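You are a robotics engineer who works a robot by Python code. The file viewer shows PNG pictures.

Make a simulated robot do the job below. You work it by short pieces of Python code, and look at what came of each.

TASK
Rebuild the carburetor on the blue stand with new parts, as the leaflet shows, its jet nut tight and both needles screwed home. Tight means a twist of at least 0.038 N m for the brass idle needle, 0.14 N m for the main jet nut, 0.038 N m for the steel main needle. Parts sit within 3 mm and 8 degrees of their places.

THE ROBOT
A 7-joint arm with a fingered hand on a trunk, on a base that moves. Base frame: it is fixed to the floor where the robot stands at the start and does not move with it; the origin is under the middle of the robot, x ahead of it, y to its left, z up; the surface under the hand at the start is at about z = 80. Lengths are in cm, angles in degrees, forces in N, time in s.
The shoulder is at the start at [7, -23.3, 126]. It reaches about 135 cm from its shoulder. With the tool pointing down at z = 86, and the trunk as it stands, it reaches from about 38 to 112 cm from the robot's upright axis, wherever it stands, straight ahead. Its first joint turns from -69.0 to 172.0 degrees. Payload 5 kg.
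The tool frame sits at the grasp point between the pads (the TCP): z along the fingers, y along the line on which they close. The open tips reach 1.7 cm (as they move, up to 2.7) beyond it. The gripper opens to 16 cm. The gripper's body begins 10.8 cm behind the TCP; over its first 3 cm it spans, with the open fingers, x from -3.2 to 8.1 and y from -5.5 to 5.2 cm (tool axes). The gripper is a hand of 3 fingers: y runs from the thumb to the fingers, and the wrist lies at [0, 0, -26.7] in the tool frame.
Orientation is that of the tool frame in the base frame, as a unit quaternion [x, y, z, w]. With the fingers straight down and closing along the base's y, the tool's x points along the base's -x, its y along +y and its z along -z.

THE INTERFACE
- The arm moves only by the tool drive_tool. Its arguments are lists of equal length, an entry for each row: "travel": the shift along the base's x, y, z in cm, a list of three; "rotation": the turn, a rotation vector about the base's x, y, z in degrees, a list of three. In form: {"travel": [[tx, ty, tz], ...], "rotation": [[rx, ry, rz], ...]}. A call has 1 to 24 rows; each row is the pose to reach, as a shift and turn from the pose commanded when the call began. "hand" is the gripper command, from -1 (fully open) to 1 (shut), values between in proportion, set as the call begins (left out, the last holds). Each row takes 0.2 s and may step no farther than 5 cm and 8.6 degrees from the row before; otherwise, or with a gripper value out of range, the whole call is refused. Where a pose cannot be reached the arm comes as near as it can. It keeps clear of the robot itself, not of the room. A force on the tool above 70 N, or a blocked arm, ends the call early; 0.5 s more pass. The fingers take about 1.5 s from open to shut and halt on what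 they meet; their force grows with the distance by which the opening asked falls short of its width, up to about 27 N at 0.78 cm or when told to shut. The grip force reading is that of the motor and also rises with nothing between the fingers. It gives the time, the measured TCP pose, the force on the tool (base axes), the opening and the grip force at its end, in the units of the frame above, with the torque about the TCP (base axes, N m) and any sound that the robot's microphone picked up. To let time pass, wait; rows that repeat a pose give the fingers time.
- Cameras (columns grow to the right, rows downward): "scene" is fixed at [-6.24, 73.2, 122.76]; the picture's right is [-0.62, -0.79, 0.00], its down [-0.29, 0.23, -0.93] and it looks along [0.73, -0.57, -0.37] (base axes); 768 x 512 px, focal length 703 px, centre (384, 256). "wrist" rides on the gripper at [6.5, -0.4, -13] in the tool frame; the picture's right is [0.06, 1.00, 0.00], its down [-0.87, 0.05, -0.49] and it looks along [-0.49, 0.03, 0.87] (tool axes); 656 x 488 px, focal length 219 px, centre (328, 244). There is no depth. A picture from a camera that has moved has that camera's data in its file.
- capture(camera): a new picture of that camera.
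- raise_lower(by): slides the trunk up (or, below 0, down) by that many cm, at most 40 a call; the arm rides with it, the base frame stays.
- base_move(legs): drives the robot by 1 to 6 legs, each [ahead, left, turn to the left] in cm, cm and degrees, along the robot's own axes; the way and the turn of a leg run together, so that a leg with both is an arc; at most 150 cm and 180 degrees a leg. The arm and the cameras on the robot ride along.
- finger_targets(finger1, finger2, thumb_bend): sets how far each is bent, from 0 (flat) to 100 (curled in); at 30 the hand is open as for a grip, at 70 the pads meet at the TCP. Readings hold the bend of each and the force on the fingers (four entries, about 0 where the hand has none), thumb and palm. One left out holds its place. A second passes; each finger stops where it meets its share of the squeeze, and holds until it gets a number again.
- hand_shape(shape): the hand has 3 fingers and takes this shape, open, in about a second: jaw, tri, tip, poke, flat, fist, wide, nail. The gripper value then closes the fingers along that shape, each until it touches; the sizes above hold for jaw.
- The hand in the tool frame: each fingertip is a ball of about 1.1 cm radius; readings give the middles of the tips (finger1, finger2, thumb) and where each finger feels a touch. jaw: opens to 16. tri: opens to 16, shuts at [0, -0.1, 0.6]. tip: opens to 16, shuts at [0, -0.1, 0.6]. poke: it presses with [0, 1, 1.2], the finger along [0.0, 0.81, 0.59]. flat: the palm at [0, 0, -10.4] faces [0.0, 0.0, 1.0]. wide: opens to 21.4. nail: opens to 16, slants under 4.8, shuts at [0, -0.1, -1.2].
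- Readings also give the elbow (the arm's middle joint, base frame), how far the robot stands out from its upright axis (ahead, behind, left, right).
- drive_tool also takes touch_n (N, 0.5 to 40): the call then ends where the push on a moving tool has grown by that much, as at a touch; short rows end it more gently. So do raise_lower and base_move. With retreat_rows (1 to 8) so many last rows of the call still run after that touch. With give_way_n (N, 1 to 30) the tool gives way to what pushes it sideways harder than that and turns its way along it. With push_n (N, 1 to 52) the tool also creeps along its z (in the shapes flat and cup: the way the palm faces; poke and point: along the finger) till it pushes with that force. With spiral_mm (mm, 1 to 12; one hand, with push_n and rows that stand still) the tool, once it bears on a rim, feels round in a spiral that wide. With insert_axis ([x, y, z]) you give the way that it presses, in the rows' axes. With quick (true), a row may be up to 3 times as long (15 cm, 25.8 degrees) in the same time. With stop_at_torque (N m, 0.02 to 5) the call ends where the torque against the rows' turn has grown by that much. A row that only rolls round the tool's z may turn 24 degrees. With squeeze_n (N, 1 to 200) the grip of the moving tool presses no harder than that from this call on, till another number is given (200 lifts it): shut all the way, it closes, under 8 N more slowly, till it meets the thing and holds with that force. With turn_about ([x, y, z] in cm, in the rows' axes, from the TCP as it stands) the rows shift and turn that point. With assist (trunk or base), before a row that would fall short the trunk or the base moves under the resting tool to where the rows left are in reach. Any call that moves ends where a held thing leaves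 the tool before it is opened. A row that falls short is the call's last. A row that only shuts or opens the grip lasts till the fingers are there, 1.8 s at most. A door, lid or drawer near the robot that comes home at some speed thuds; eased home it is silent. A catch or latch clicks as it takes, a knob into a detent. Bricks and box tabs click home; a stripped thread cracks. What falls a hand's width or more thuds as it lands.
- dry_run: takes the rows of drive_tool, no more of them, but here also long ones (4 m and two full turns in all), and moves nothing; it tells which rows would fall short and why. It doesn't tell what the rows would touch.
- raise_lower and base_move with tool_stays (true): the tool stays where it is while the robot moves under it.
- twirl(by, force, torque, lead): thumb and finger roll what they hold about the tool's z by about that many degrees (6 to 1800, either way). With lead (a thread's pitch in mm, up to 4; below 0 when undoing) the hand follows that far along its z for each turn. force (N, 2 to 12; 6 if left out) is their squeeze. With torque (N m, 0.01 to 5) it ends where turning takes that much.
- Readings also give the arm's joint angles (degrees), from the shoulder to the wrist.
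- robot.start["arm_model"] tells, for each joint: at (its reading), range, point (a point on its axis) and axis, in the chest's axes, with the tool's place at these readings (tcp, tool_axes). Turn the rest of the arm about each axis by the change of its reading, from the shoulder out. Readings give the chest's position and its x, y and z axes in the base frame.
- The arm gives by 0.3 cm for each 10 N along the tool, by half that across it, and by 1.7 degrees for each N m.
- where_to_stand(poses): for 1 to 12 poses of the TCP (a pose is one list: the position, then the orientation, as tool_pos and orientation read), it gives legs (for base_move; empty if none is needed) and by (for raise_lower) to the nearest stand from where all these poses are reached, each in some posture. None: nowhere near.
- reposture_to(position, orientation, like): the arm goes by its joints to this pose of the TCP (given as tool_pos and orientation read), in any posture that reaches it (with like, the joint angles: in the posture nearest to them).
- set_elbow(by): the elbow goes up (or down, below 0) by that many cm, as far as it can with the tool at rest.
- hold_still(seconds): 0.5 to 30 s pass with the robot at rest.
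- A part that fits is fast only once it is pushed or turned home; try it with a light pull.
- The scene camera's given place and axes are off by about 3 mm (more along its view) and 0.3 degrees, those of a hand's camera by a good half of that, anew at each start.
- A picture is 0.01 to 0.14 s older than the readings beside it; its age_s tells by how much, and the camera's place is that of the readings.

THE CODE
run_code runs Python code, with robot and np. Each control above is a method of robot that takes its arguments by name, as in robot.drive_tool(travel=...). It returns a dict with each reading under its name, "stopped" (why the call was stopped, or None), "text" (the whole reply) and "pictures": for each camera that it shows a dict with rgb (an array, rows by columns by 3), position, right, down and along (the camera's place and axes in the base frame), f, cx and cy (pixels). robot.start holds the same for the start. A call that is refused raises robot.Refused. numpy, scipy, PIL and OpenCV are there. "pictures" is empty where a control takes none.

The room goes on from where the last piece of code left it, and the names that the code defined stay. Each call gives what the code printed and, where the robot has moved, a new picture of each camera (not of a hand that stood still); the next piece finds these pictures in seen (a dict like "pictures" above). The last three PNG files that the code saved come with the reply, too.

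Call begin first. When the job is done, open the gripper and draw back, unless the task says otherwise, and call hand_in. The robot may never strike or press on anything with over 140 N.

Request:
begin()

```text
The code runs in /workdir/runs/start0.
time: 0.0
tool_pos: [47.32, 34.48, 109.29]
orientation: [0.0, 1.0, 0.0, 0.0]
wrist_force: [-0.1, -0.4, 1.3]
torque: [0.0, -0.01, 0.0]
finger_gap: 15.99
gripper_force: 0.0
shape: jaw
bend: [30.0, 30.0, 30.0]
finger forces: [0.1, 0.1, 0.0, 0.0, 0.1, 0.0]
fingertips: [[1.46, 8.96, 0.76], [-1.55, 8.99, 0.74], [-0.04, -9.11, 0.45]]
joint angles: [116.6, -12.4, -89.4, 100.6, -79.6, 24.2, 115.4]
elbow: [55.59, -7.37, 150.12]
trunk travel left (down, up): [-65.0, 29.0]
robot x, y, heading: [0.14, 0.36, 0.0]
stands out: [65.5, 28.0, 44.8, 31.6]
chest position: [0.46, 0.1, 125.88]
chest axes: [[1.0, 0.0, -0.004], [0.0, 1.0, 0.0], [0.004, 0.0, 1.0]]
at 0 s; pictures: scene, wrist
```

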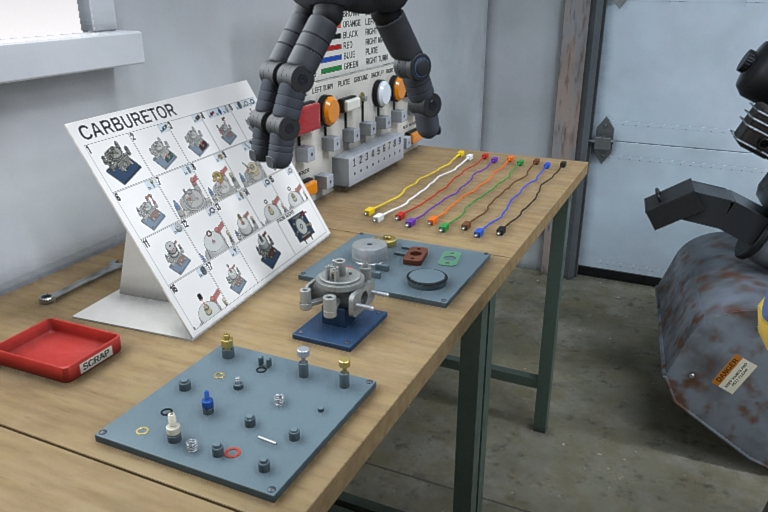

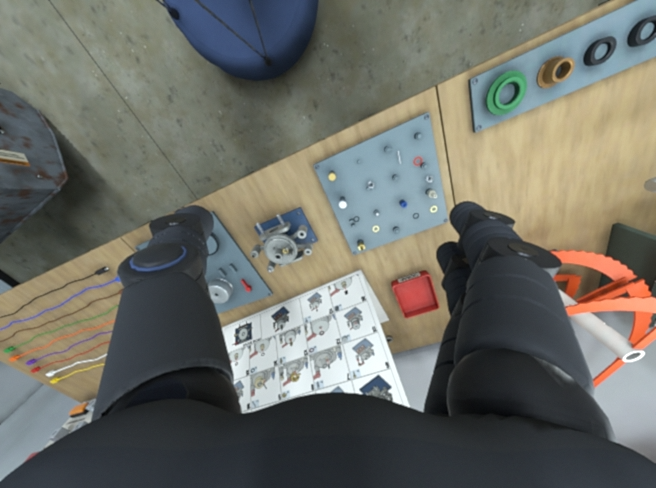

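```python
from PIL import Image
import cv2, os, json
print(os.getcwd())
for k,v in robot.start.items():
    if k not in('pictures','text'): print(k, v)
for c,p in robot.start['pictures'].items():
    print(c,{k:v for k,v in p.items() if k!='rgb'})
def crop(p,box,s,name):
    im=Image.fromarray(p['rgb'] if isinstance(p,dict) else p).crop(box)
    im=im.resize((int(im.width*s),int(im.height*s)),Image.BICUBIC); im.save(name)
P=robot.start['pictures']
crop(P['scene'],(50,60,350,350),4,'a.png')
crop(P['scene'],(80,220,500,510),3,'b.png')
```

```text
/workdir/runs/start0
stopped None
time 0.0
tool_pos [47.32, 34.48, 109.29]
orientation [0.0, 1.0, 0.0, 0.0]
wrist_force [-0.1, -0.4, 1.3]
torque [0.0, -0.01, 0.0]
finger_gap 15.99
gripper_force 0.0
shape jaw
bend [30.0, 30.0, 30.0]
finger forces [0.1, 0.1, 0.0, 0.0, 0.1, 0.0]
fingertips [[1.46, 8.96, 0.76], [-1.55, 8.99, 0.74], [-0.04, -9.11, 0.45]]
joint angles [116.6, -12.4, -89.4, 100.6, -79.6, 24.2, 115.4]
elbow [55.59, -7.37, 150.12]
trunk travel left (down, up) [-65.0, 29.0]
robot x, y, heading [0.14, 0.36, 0.0]
stands out [65.5, 28.0, 44.8, 31.6]
chest position [0.46, 0.1, 125.88]
chest axes [[1.0, 0.0, -0.004], [0.0, 1.0, 0.0], [0.004, 0.0, 1.0]]
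arm_model {'at': [116.56, -12.41, -89.44, 100.61, -79.56, 24.24, 115.38], 'range': [[-66.0, 170.0], [-23.0, 147.0], [-147.0, 147.0], [2.0, 144.0], [-84.0, 84.0], [-115.0, 115.0], [-172.0, 172.0]], 'point': [[6.49, -14.52, 0.08], [6.49, -23.32, 0.08], [21.18, -19.7, 7.5], [54.71, -7.56, 24.47], [42.82, 32.95, 18.92], [46.37, 34.61, 10.35], [46.41, 34.61, 4.85]], 'axis': [[0.0, -1.0, 0.0], [0.4507, 0.0, -0.8927], [0.8718, 0.215, 0.4402], [-0.4488, -0.0094, 0.8936], [0.8208, 0.3911, 0.4164], [-0.4289, 0.9033, -0.0031], [0.0071, 0.0, -1.0]], 'slides': [False, False, False, False, False, False, False], 'tcp': [46.56, 34.6, -16.32], 'tool_axes': [[-1.0, -0.0003, -0.0071], [-0.0003, 1.0, 0.0], [0.0071, 0.0, -1.0]]}
scene {'position': array([ -6.24,  73.2 , 122.76]), 'right': array([-0.6166, -0.7873,  0.    ]), 'down': array([-0.2908,  0.2277, -0.9293]), 'along': array([ 0.7316, -0.573 , -0.3694]), 'f': 703.4, 'cx': 384.0, 'cy': 256.0, 'age_s': 0.09}
wrist {'position': array([ 40.87,  34.15, 122.17]), 'right': array([-6.390e-02,  9.979e-01,  3.000e-04]), 'down': array([0.8696, 0.0556, 0.4907]), 'along': array([ 0.4896,  0.0316, -0.8714]), 'f': 219.2, 'cx': 328.0, 'cy': 244.0, 'age_s': 0.097}
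at 0 s; pictures: a.png, b.png
```

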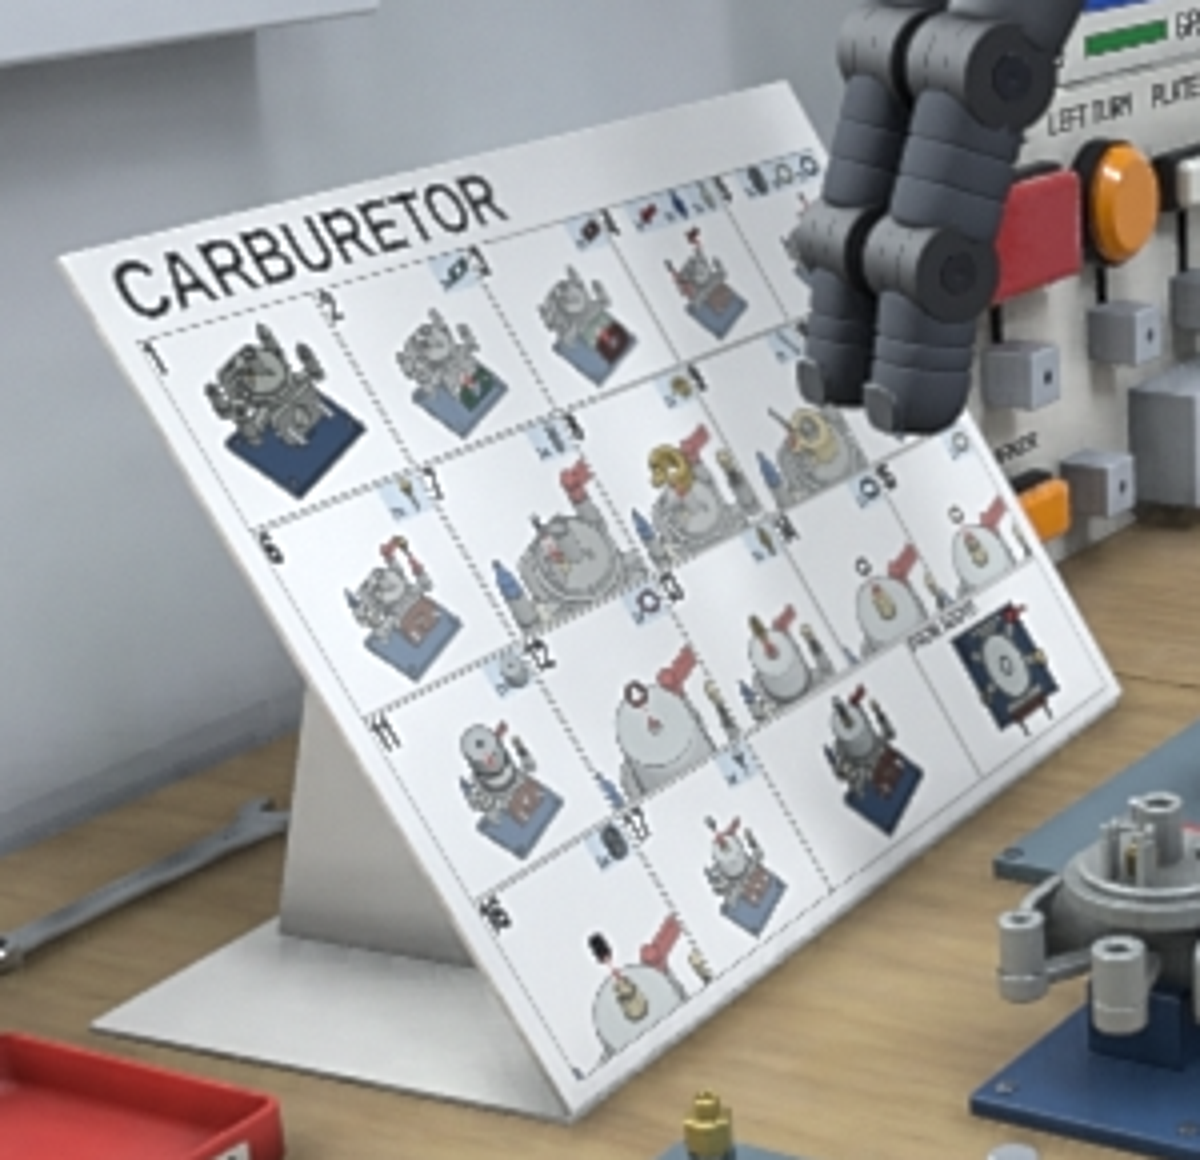

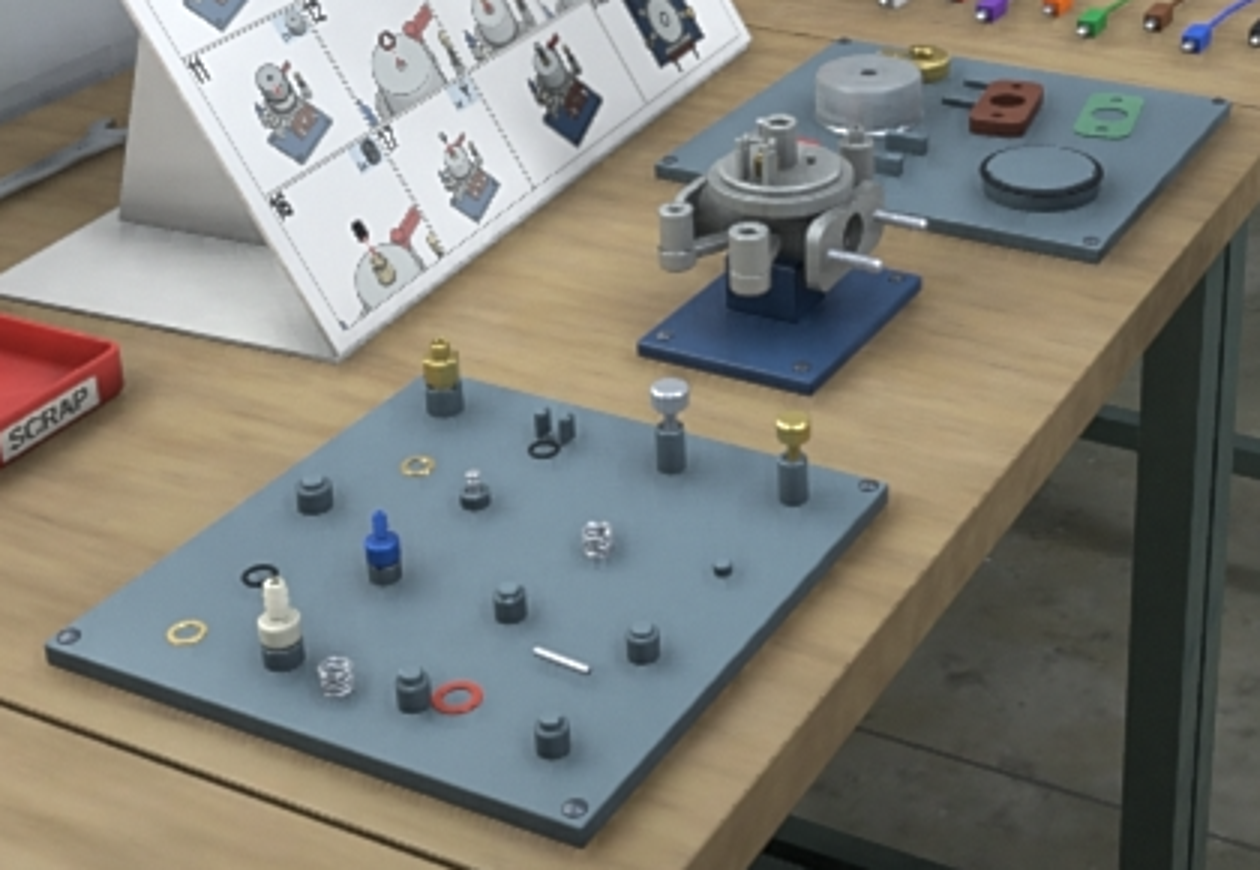

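```python
from scipy.spatial.transform import Rotation as Rot
import time
np.set_printoptions(precision=2,suppress=True,linewidth=160)
def ray(p,u,v):
    d=p['along']+p['right']*(u-p['cx'])/p['f']+p['down']*(v-p['cy'])/p['f']
    return np.array(p['position'],float), d/np.linalg.norm(d)
def onz(p,u,v,z):
    o,d=ray(p,u,v); return o+d*(z-o[2])/d[2]
def proj(p,X):
    X=np.array(X,float)-p['position']
    w=X@p['along']
    return np.stack([p['cx']+p['f']*(X@p['right'])/w, p['cy']+p['f']*(X@p['down'])/w],-1)
def tri(obs):
    A=np.zeros((3,3));b=np.zeros(3)
    for p,u,v in obs:
        o,d=ray(p,u,v);M=np.eye(3)-np.outer(d,d);A+=M;b+=M@o
    X=np.linalg.solve(A,b)
    return X,[ (proj(p,X)-[u,v]).round(1).tolist() for p,u,v in obs]
S=P['scene'];W=P['wrist']
print('tray near corners',[onz(S,*q,80.6) for q in [(96,435),(274,493),(376,382),(231,343)]])
print('wrist tray',[onz(W,*q,80.6) for q in [(447,221),(429,113),(315,167),(355,255)]])
for a,b in zip([(96,435),(274,493),(376,382),(231,343)],[(447,221),(429,113),(315,167),(355,255)]):
    print(tri([(S,*a),(W,*b)]))
print('leaflet',onz(S,192,338,80),onz(S,330,233,80),onz(W,361,270,80))
print('stand',[onz(S,*q,80.6) for q in [(293,335),(349,347),(387,313)]])
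print('tray far',[onz(S,*q,80.6) for q in [(298,275),(446,302),(490,254),(361,232)]])
```

```text
tray near corners [array([57.09, 59.79, 80.6 ]), array([38.86, 50.15, 80.6 ]), array([47.77, 32.03, 80.6 ]), array([65.99, 40.68, 80.6 ])]
wrist tray [array([57.25, 59.72, 80.6 ]), array([38.74, 50.51, 80.6 ]), array([48.35, 32.27, 80.6 ]), array([66.66, 41.87, 80.6 ])]
(array([57.28, 59.76, 80.49]), [[-0.2, -0.1], [-0.1, -0.1]])
(array([38.7 , 50.33, 80.83]), [[-1.1, -0.2], [-0.4, -0.5]])
(array([48.2 , 32.05, 80.43]), [[-2.5, -0.2], [-1.1, -1.1]])
(array([65.77, 41.32, 81.21]), [[-4.3, -2.1], [-1.7, -2.1]])
leaflet [71.27 43.52 80.  ] [93.21  7.61 80.  ] [71.11 43.92 80.  ]
stand [array([63.06, 33.55, 80.6 ]), array([56.16, 29.77, 80.6 ]), array([60.64, 20.31, 80.6 ])]
tray far [array([79.16, 22.91, 80.6 ]), array([58.27, 11.7 , 80.6 ]), array([67.27, -6.38, 80.6 ]), array([88.85,  3.91, 80.6 ])]
at 0 s; pictures: none, as the robot has not moved
```

```python
BL=onz(S,192,338,80.1);BR=onz(S,330,233,80.1)
e=(BR-BL)/np.linalg.norm(BR-BL)
def onplane(p,u,v,X0,n):
    o,d=ray(p,u,v);return o+d*((X0-o)@n)/(d@n)
TL=onplane(S,66,124,BL,e);TR=onplane(S,246,81,BR,e)
print(BL,BR,TL,TR,np.linalg.norm(TL-BL),np.linalg.norm(BR-BL))
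up=(TL-BL)/np.linalg.norm(TL-BL);nrm=np.cross(e,up);print(e,up,nrm,np.degrees(np.arcsin(up[2])))
print([m for m in dir(robot) if not m.startswith('_')])
r=robot.hold_still(seconds=0.5);print(r.keys());print(r['text'])
```

```text
[71.09 43.59 80.1 ] [92.97  7.76 80.1 ] [ 83.66  51.27 106.3 ] [105.84  15.62 106.01] 30.052695746815612 41.98284891201142
[ 0.52 -0.85  0.  ] [0.42 0.26 0.87] [-0.74 -0.45  0.49] 60.66151865182359
['Refused', 'start']
dict_keys(['stopped', 'text', 'time', 'tool_pos', 'orientation', 'wrist_force', 'mean force', 'torque', 'finger_gap', 'gripper_force', 'shape', 'bend', 'finger forces', 'fingertips', 'joint angles', 'elbow', 'trunk travel left (down, up)', 'robot x, y, heading', 'stands out', 'chest position', 'chest axes', 'pictures'])
time: 0.5
tool_pos: [47.3, 34.45, 109.29]
orientation: [0.0, 1.0, 0.0, 0.0]
wrist_force: [-0.3, 0.5, -0.7]
mean force: [-0.07, -0.07, -0.21]
torque: [-0.01, -0.01, 0.01]
finger_gap: 15.99
gripper_force: 0.1
shape: jaw
bend: [30.0, 30.0, 30.0]
finger forces: [0.0, 0.0, 0.0, 0.0, 0.1, 0.0]
fingertips: [[1.46, 8.96, 0.76], [-1.55, 8.99, 0.74], [-0.04, -9.11, 0.45]]
joint angles: [116.5, -12.4, -89.4, 100.6, -79.6, 24.3, 115.4]
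elbow: [55.59, -7.37, 150.12]
trunk travel left (down, up): [-65.0, 29.0]
robot x, y, heading: [0.14, 0.36, 0.0]
stands out: [65.5, 28.0, 44.8, 31.6]
chest position: [0.46, 0.1, 125.88]
chest axes: [[1.0, 0.0, -0.004], [0.0, 1.0, 0.0], [0.004, 0.0, 1.0]]
at 1 s; pictures: scene, wrist
```

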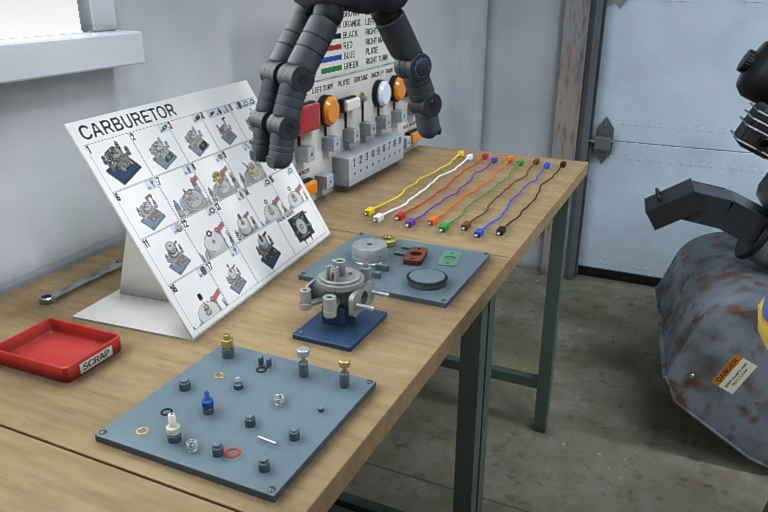

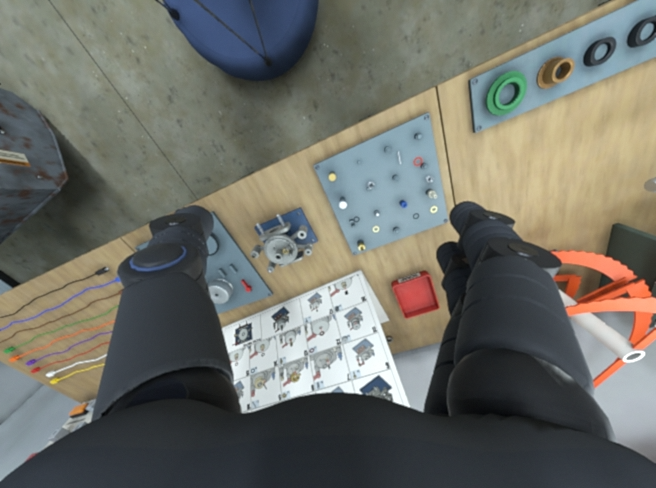

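```python
last={}
def rec(r):
    global last
    last=r
    return r
def pose(r=None):
    r=r or last
    return np.array(r['tool_pos'],float),Rot.from_quat(r['orientation'])
def brief(r=None):
    r=r or last
    p,R=pose(r)
    print('pos',p,'z',R.as_matrix()[:,2].round(3),'y',R.as_matrix()[:,1].round(3),'F',r.get('mean force',r['wrist_force']),'T',r['torque'],'gap',r['finger_gap'],'gf',r['gripper_force'],'ff',r['finger forces'],'J',r['joint angles'],'STOP:' ,r['stopped'])
r=rec(robot.base_move(legs=[[0,0,27],[0,12,0]],tool_stays=True));print(r['text'])
```

```text
time: 7.3
tool_pos: [47.57, 34.56, 109.07]
orientation: [0.001, 1.0, 0.0, 0.001]
wrist_force: [-0.5, -0.2, 0.8]
torque: [0.02, -0.01, 0.02]
finger_gap: 16.0
gripper_force: 0.0
shape: jaw
bend: [30.0, 30.0, 30.0]
finger forces: [0.0, 0.1, 0.0, 0.1, 0.0, 0.0]
fingertips: [[1.51, 8.93, 0.58], [-1.56, 9.0, 0.63], [-0.04, -9.11, 0.45]]
joint angles: [114.7, 26.8, -93.4, 123.8, -84.2, 22.4, 124.4]
elbow: [63.19, -5.44, 147.39]
trunk travel left (down, up): [-65.0, 29.0]
robot x, y, heading: [-4.9, 10.79, 26.8]
stands out: [65.0, 28.0, 28.0, 53.2]
chest position: [-4.77, 10.66, 125.89]
chest axes: [[0.8918, 0.4524, -0.0043], [-0.4524, 0.8918, 0.0022], [0.0048, 0.0, 1.0]]
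at 7 s; pictures: scene, wrist
```

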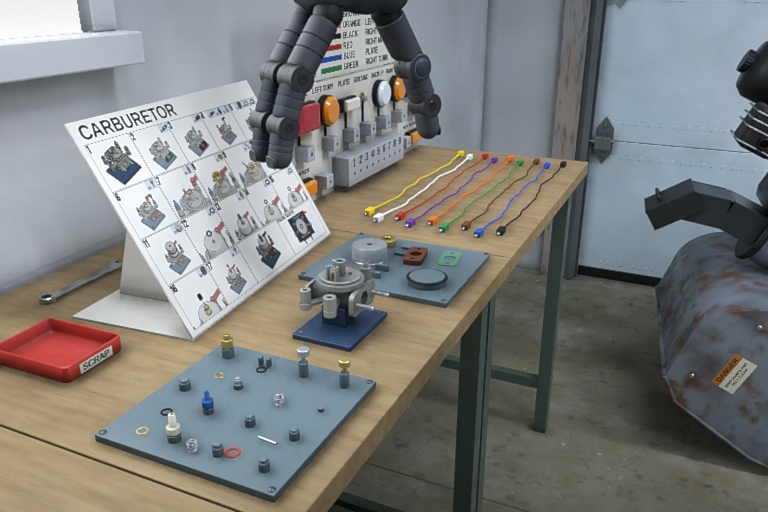

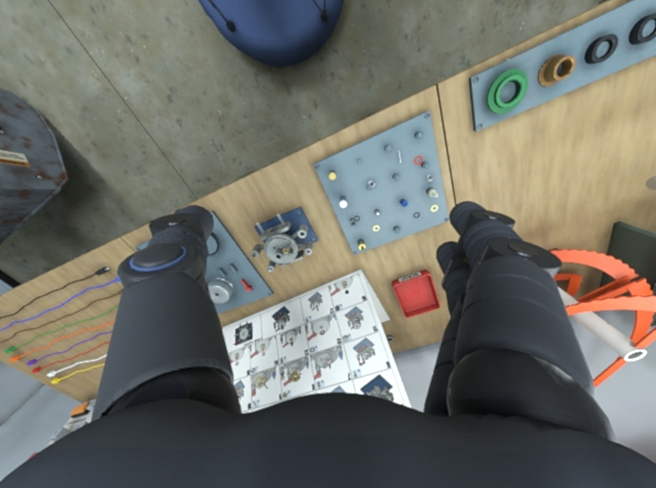

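```python
R0=Rot.from_quat([0,1,0,0])
def Rz(a): return Rot.from_euler('z',a,degrees=True)
def Rd(yaw,pitch=0,roll=0):
    # pitch>0: fingers lean toward the side opposite the camera ; roll about tool x
    return Rz(yaw)*Rot.from_euler('y',-pitch,degrees=True)*Rot.from_euler('x',roll,degrees=True)*R0
def rows_to(p,R,step=4.0,astep=7.5,minrows=1,p0=None,Rs=None):
    if p0 is None: p0,Rs=pose()
    d=np.array(p,float)-p0; rv=(R*Rs.inv()).as_rotvec(degrees=True) if R is not None else np.zeros(3)
    n=int(max(minrows,np.ceil(np.linalg.norm(d)/step),np.ceil(np.linalg.norm(rv)/astep)))
    return [(d*(i+1)/n).tolist() for i in range(n)],[(rv*(i+1)/n).tolist() for i in range(n)]
def drive(T,Q=None,**kw):
    if Q is None: Q=[[0,0,0]]*len(T)
    return rec(robot.drive_tool(travel=[list(map(float,t)) for t in T],rotation=[list(map(float,q)) for q in Q],**kw))
def goto(p,R=None,step=4.0,astep=7.5,minrows=1,fix=0,**kw):
    p=np.array(p,float)
    if R is None: R=pose()[1]
    while True:
        T,Q=rows_to(p,R,step,astep,minrows)
        more=len(T)>24
        r=drive(T[:24],Q[:24],**kw)
        if r['stopped']: 
            print('stopped:',r['stopped']); return r
        if not more: break
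    for i in range(fix):
        q,Rq=pose()
        if np.linalg.norm(q-p)<0.03 and (R*Rq.inv()).magnitude()<np.radians(0.25): break
        T,Q=rows_to(p,R); r=drive(T,Q)
    q,Rq=pose()
    if np.linalg.norm(q-p)>0.5 or (R*Rq.inv()).magnitude()>np.radians(2): print('OFF',q-p,np.degrees((R*Rq.inv()).magnitude()))
    return r
def dry(p,R):
    T,Q=rows_to(p,R,step=10,astep=20)
    return robot.dry_run(travel=T,rotation=Q)['text']
def cap(c='wrist'):
    return robot.capture(camera=c)['pictures'][c]
def leaf(a,b,off=0): return BL+e*a+up*b+nrm*off
Rl=Rd(31.4,55)
print(Rl.as_matrix().round(2))
pt=leaf(21,21,10);print(pt)
print(dry(pt,Rl))
```

```text
[[-0.49 -0.52  0.7 ]
 [-0.3   0.85  0.43]
 [-0.82  0.   -0.57]]
[ 83.38  26.49 103.31]
every row is in reach
fingertips at the last pose, as now bent (base frame): [[78.2, 34.0, 101.9], [79.7, 34.9, 104.4], [88.3, 18.9, 103.2]]
at 7 s; pictures: scene, wrist
```

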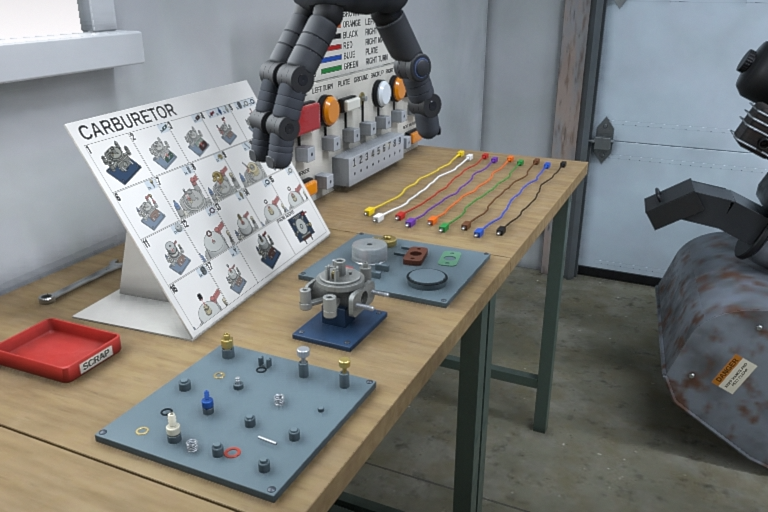

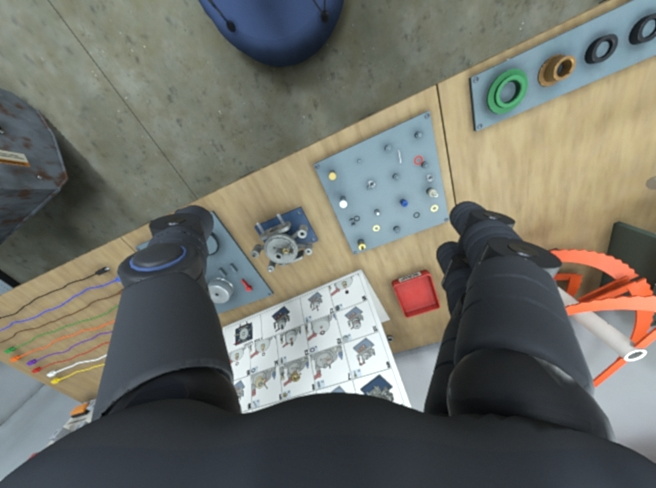

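```python
rec(robot.hand_shape(shape='wide'))
goto([60,28,112],Rd(31.4,30));goto(pt,Rl);brief()
def rect(p,O,ex,ey,w,h,ppc,interp=cv2.INTER_CUBIC):
    xs=(np.arange(int(w*ppc))+.5)/ppc;ys=(np.arange(int(h*ppc))+.5)/ppc
    X=np.array(O)[None,None]+xs[None,:,None]*np.array(ex)+ys[:,None,None]*np.array(ey)
    uv=proj(p,X).astype(np.float32)-0.5
    return cv2.remap(np.ascontiguousarray(p['rgb']),uv[...,0],uv[...,1],interp)
def save(a,n): Image.fromarray(np.clip(a,0,255).astype(np.uint8)).save(n)
w=cap()
save(rect(w,leaf(-1,31),e,-up,44,32,30),'a.png')
```

```text
pos [ 83.19  26.4  103.25] z [ 0.7   0.42 -0.58] y [-0.52  0.85 -0.  ] F [-1.0, 0.4, 0.9] T [0.0, 0.02, -0.03] gap 21.41 gf 0.2 ff [0.0, 0.0, 0.1, 0.0, 0.0, 0.0] J [113.7, 53.5, -120.5, 123.1, -42.9, -41.8, 51.6] STOP: None
at 13 s; pictures: scene, wrist, a.png
```

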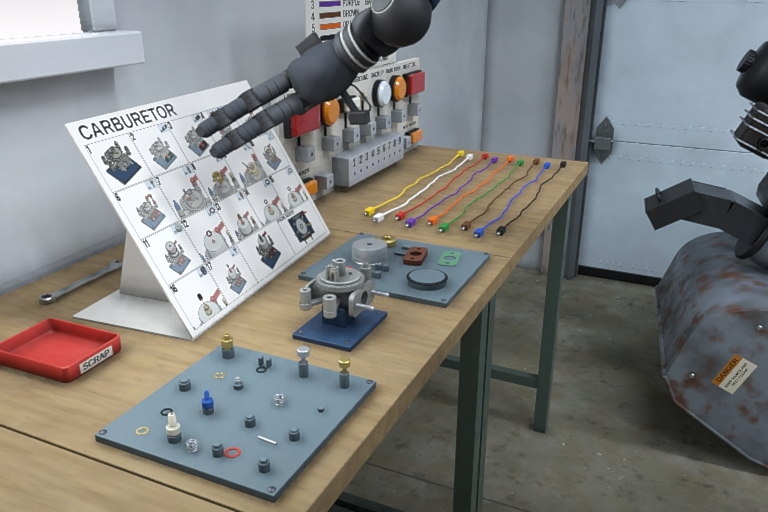

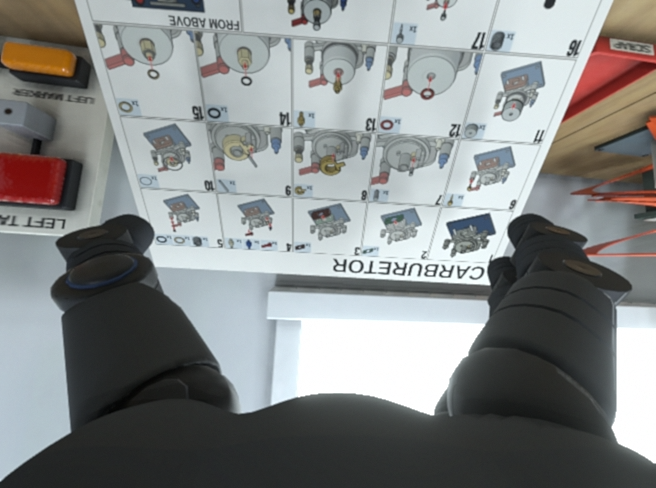

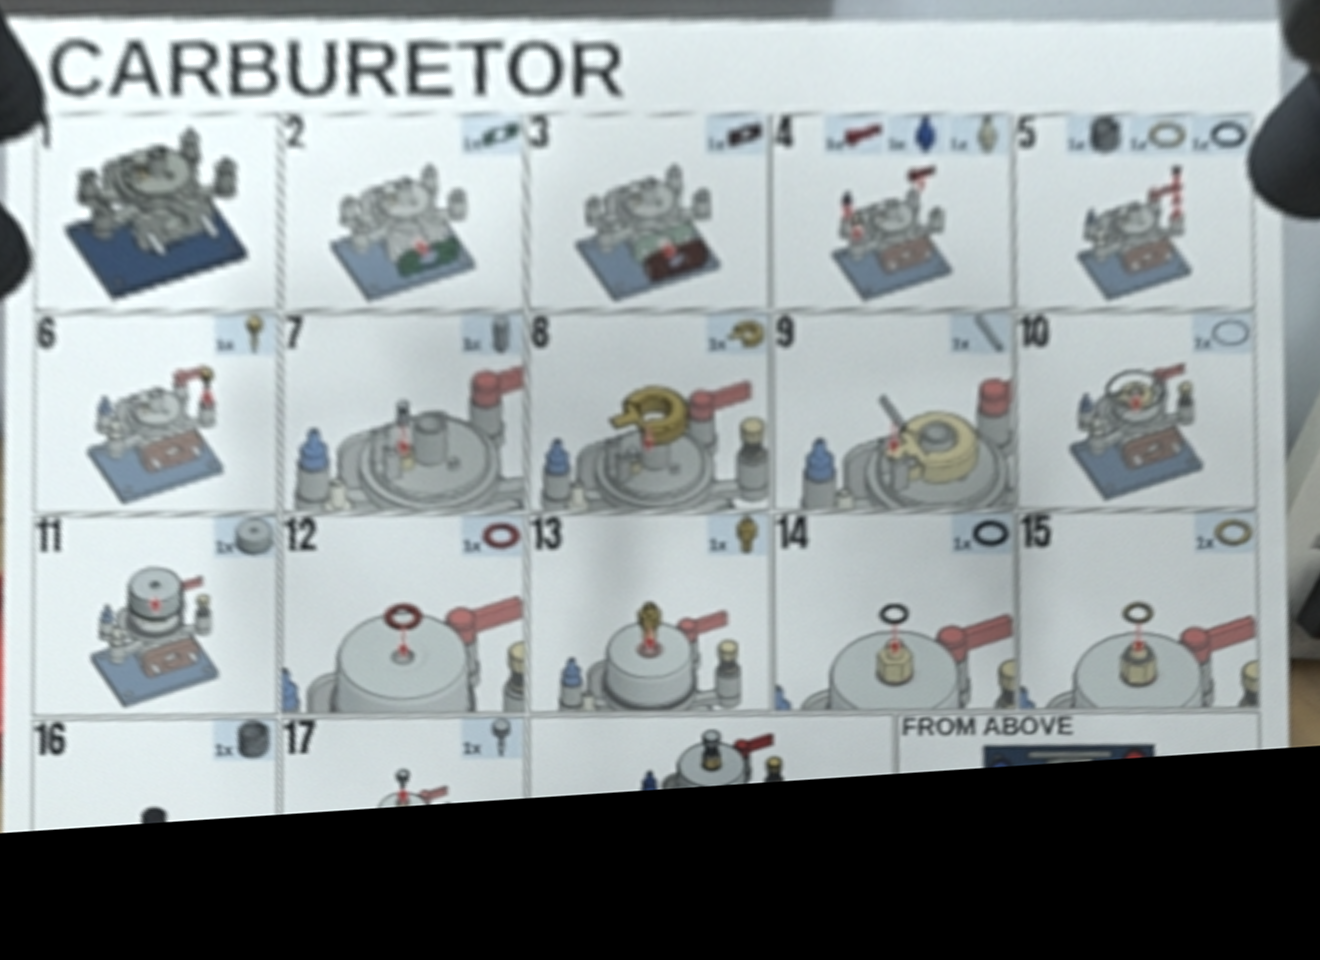

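```python
LP={}
Rl2=Rd(31.4,50)
for a in (29,12):
    goto(leaf(a,18.5,4),Rl2); LP[(a,2)]=cap()
    goto(leaf(a,13.0,4.5),Rl2); LP[(a,3)]=cap()
    goto(leaf(a,18.5,5),Rl2)
brief()
A=np.vstack([rect(LP[(29,2)],leaf(16,14.3),e,-up,26,7.3,50),rect(LP[(29,3)],leaf(16,7.5),e,-up,26,7.5,50)])
B=np.vstack([rect(LP[(12,2)],leaf(-0.5,14.3),e,-up,26,7.3,50),rect(LP[(12,3)],leaf(-0.5,7.5),e,-up,26,7.5,50)])
save(A,'a.png');save(B,'b.png')
```

```text
pos [81.21 35.69 98.62] z [ 0.65  0.4  -0.64] y [-0.52  0.85  0.  ] F [-0.6, -0.8, -0.2] T [0.01, 0.0, -0.01] gap 21.41 gf 0.1 ff [0.0, 0.0, 0.0, 0.1, 0.0, 0.0] J [110.1, 40.8, -119.1, 117.3, -48.7, -40.1, 62.9] STOP: None
at 20 s; pictures: scene, wrist, a.png, b.png
```

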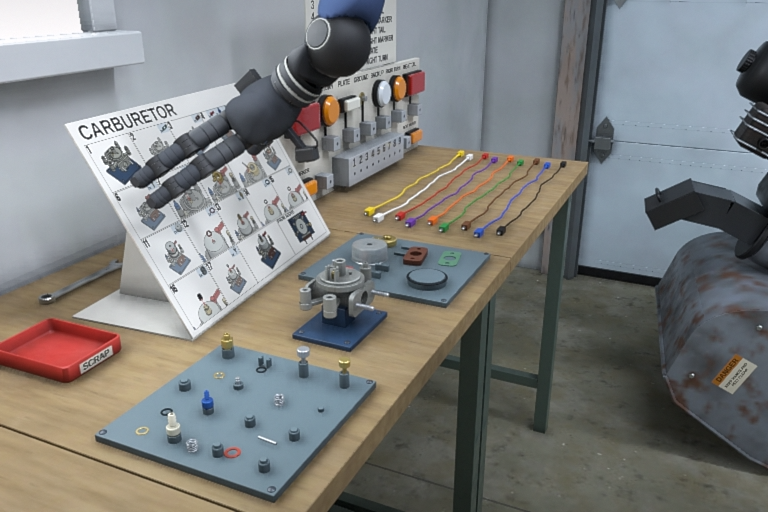

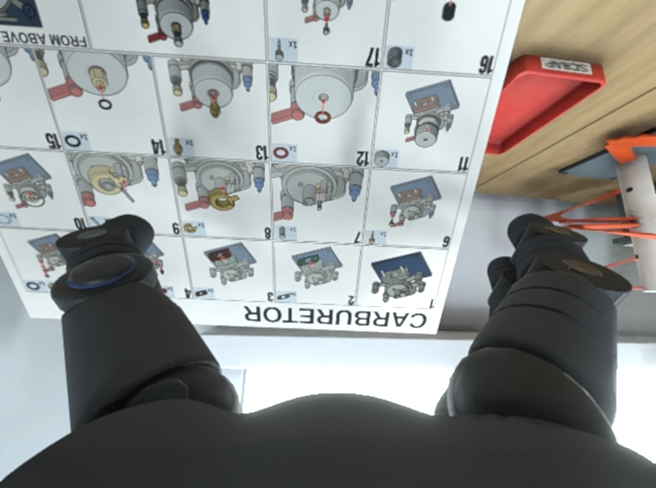

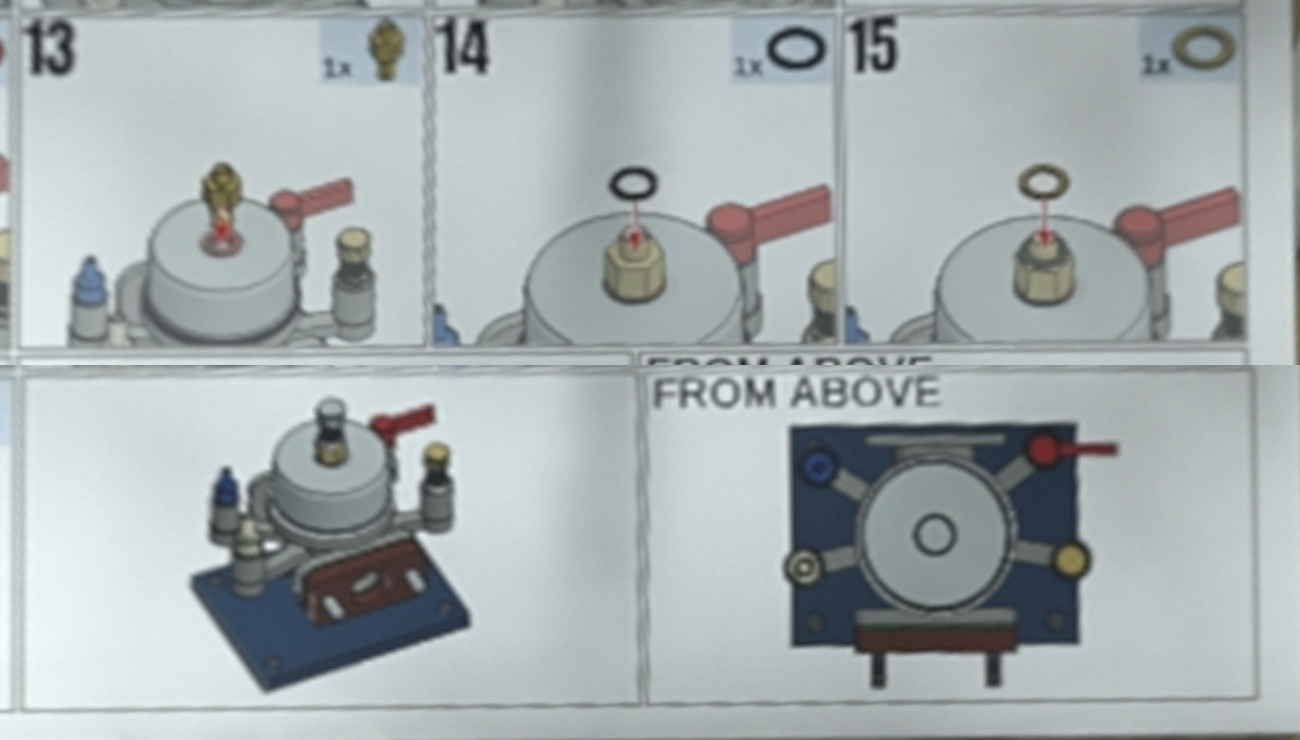

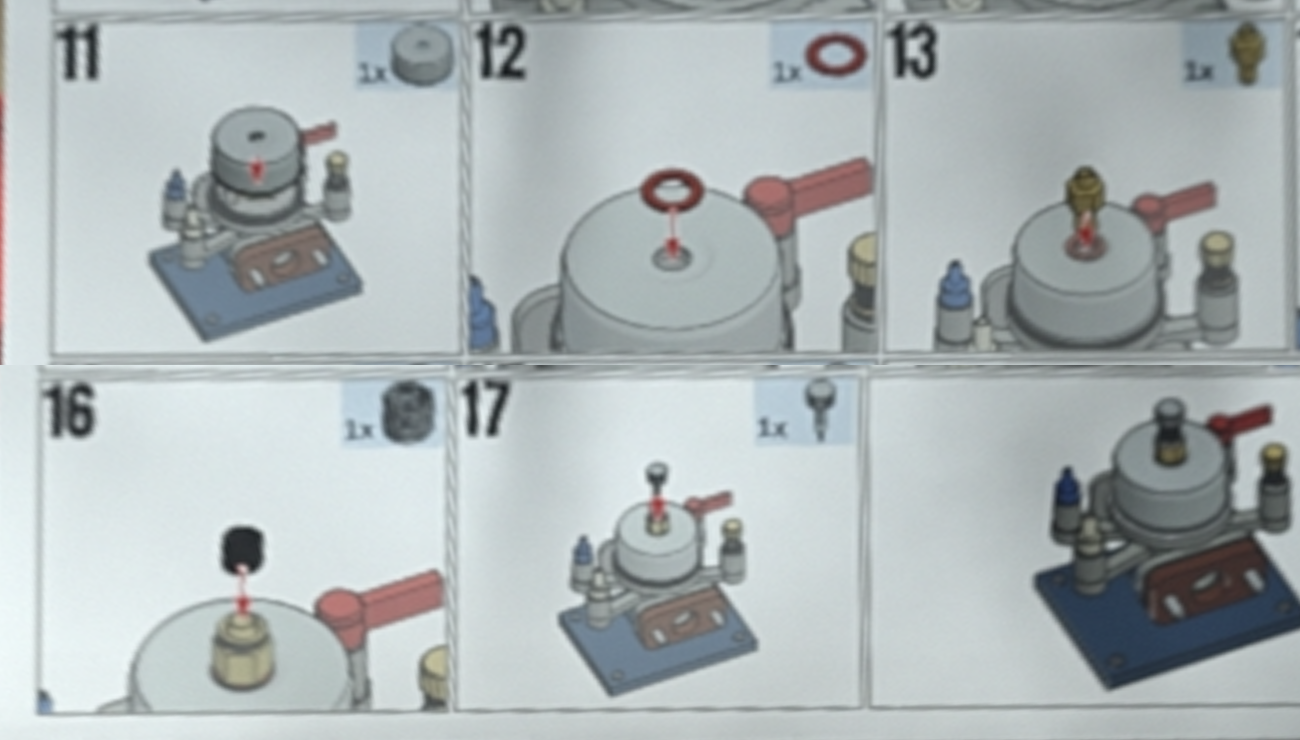

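```python
Rl3=Rd(31.4,88)
goto(leaf(12,25,6),Rd(31.4,65))
goto(leaf(12,25,5),Rl3)
for a in (12,21,30,36):
    goto(leaf(a,24.5,3.5),Rl3); LP[(a,1)]=cap()
for a in (33,21,12):
    goto(leaf(a,31,3.0),Rl3); LP[(a,0)]=cap()
brief()
A=np.vstack([rect(LP[(33,0)],leaf(24,27.6),e,-up,17.5,7.3,75),rect(LP[(30,1)],leaf(24,20.9),e,-up,17.5,7.3,75)])
B=np.vstack([rect(LP[(12,0)],leaf(7.5,27.6),e,-up,17.5,7.3,75),rect(LP[(12,1)],leaf(7.5,20.9),e,-up,17.5,7.3,75)])
C=np.vstack([rect(LP[(12,0)],leaf(-0.5,27.6),e,-up,9,7.3,75),rect(LP[(12,1)],leaf(-0.5,20.9),e,-up,9,7.3,75)])
save(A,'a.png');save(B,'b.png');save(C,'c.png')
```

```text
pos [ 88.04  39.81 108.48] z [ 0.85  0.52 -0.04] y [-0.52  0.85  0.  ] F [1.2, -0.1, -0.3] T [-0.01, -0.02, 0.02] gap 21.41 gf 0.0 ff [0.0, 0.1, 0.0, 0.0, 0.0, 0.0] J [96.6, 45.6, -119.8, 114.7, 31.8, -61.7, -9.1] STOP: None
at 32 s; pictures: scene, wrist, a.png, b.png, c.png
```

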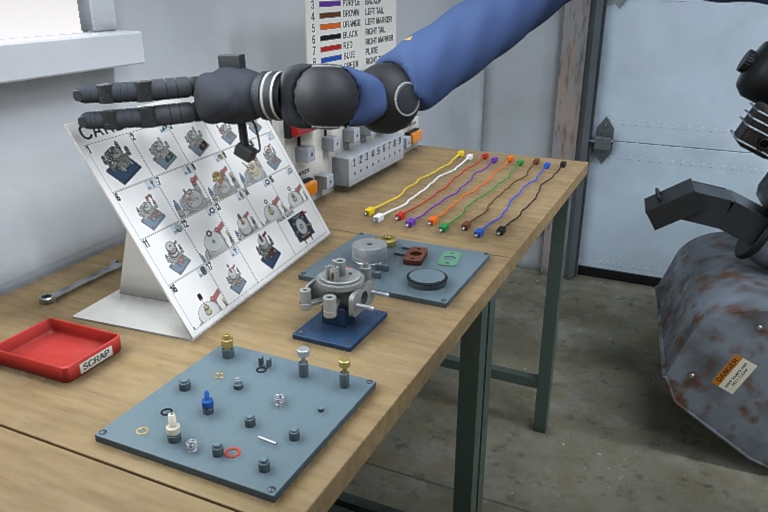

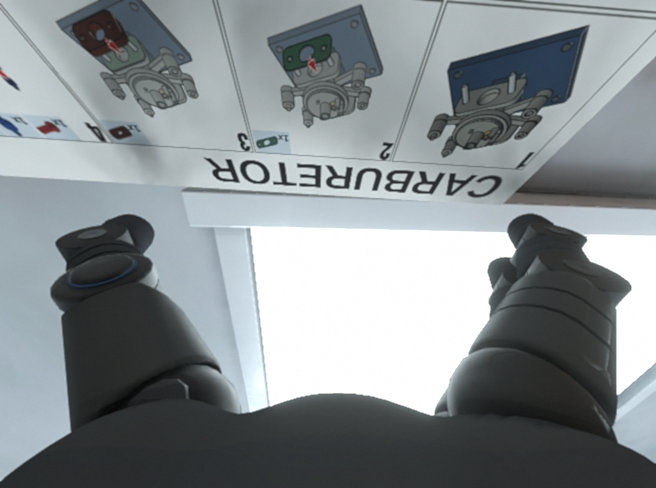

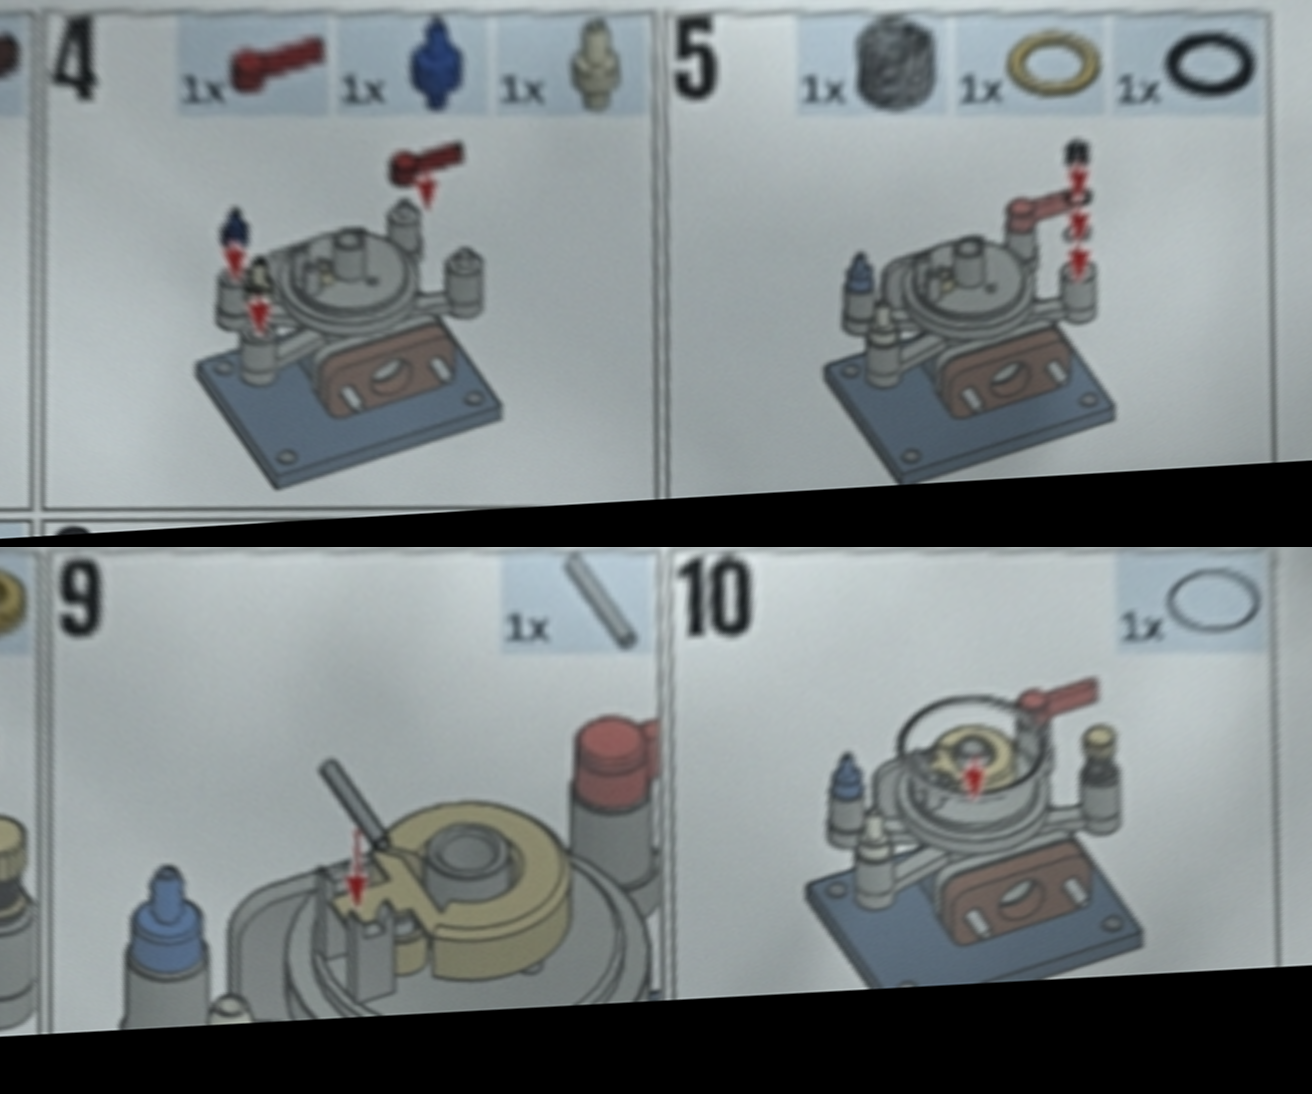

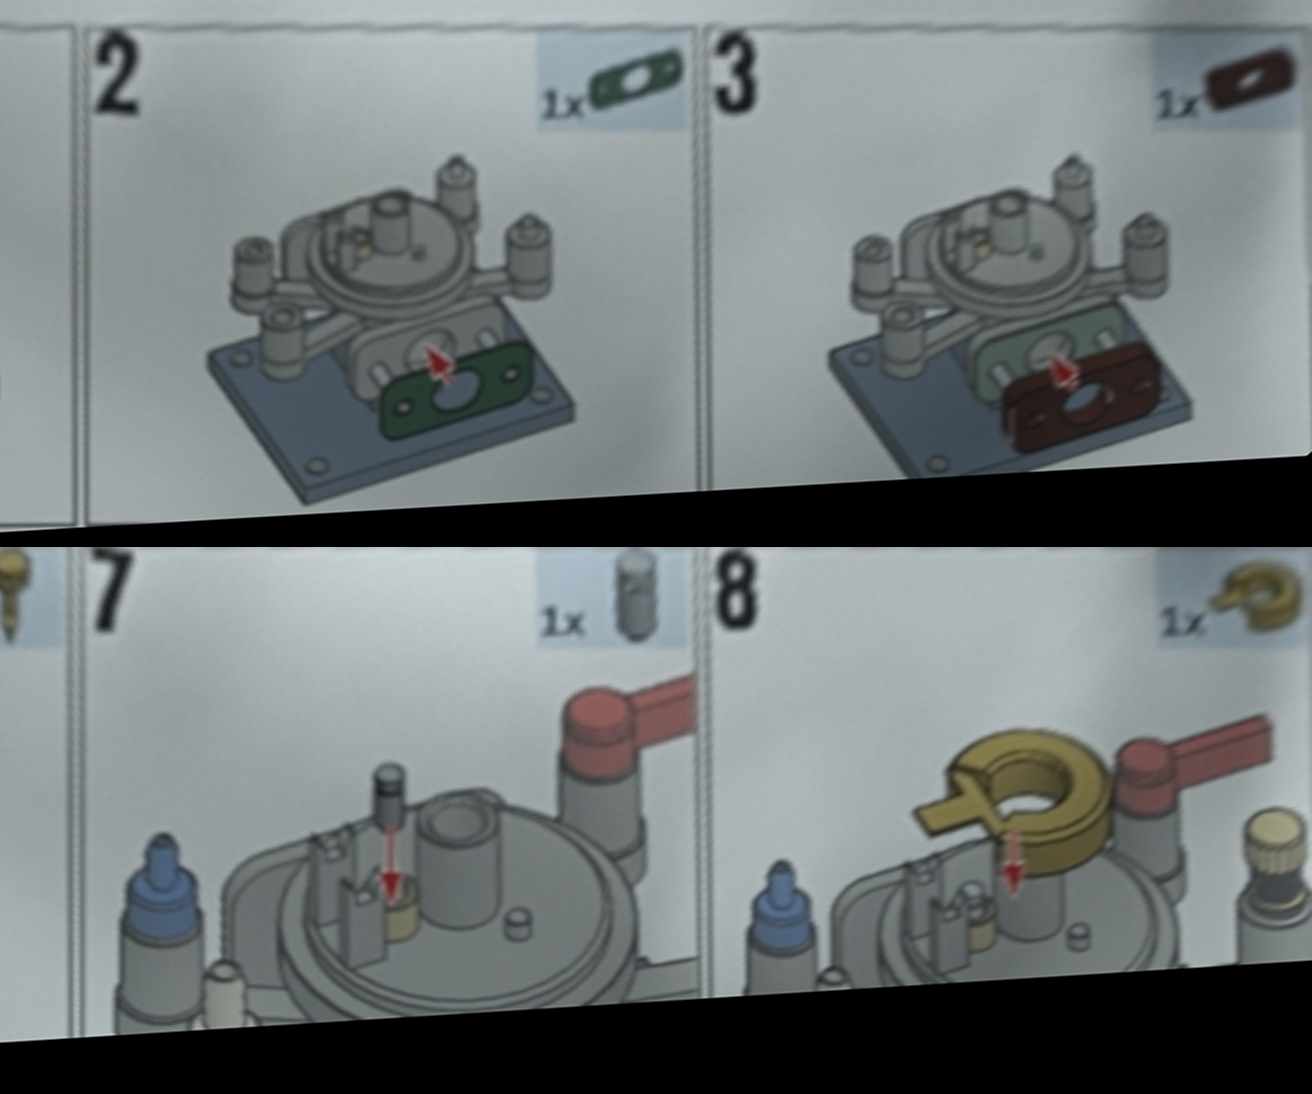

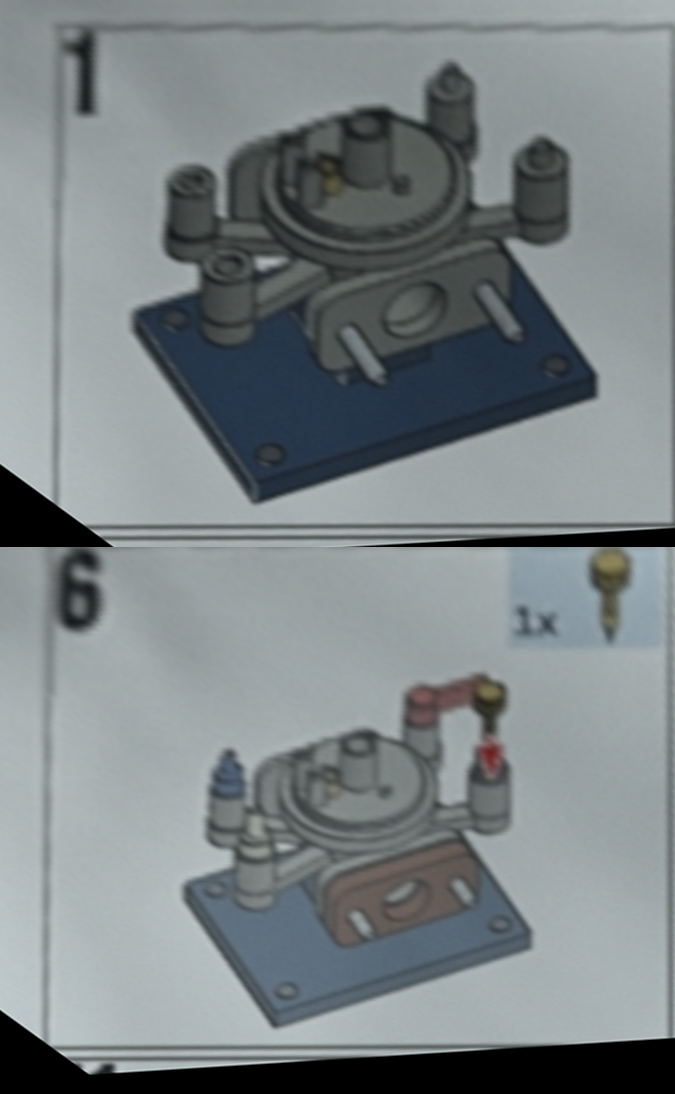

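```python
A=np.hstack([rect(LP[(33,0)],leaf(36.5,26.2),e,-up,3.2,3.2,200),rect(LP[(21,1)],leaf(22.0,18.0),e,-up,3.2,3.2,200)])
save(A*1.4,'a.png')
goto(leaf(16,31,12),Rd(31.4,70))
goto([64,30,106],Rd(27,20))
goto([62,27,96],Rd(27,0));brief()
w=cap(); crop(w,(200,60,456,290),4,'b.png')
```

```text
pos [62.04 26.87 96.28] z [ 0.01 -0.   -1.  ] y [-0.46  0.89 -0.01] F [0.5, 0.8, 0.8] T [0.02, 0.06, -0.01] gap 21.41 gf 0.0 ff [0.0, 0.0, 0.1, 0.0, 0.0, 0.1] J [120.0, 34.7, -118.8, 117.8, -69.7, 16.0, 79.5] STOP: None
at 38 s; pictures: scene, wrist, a.png, b.png
```

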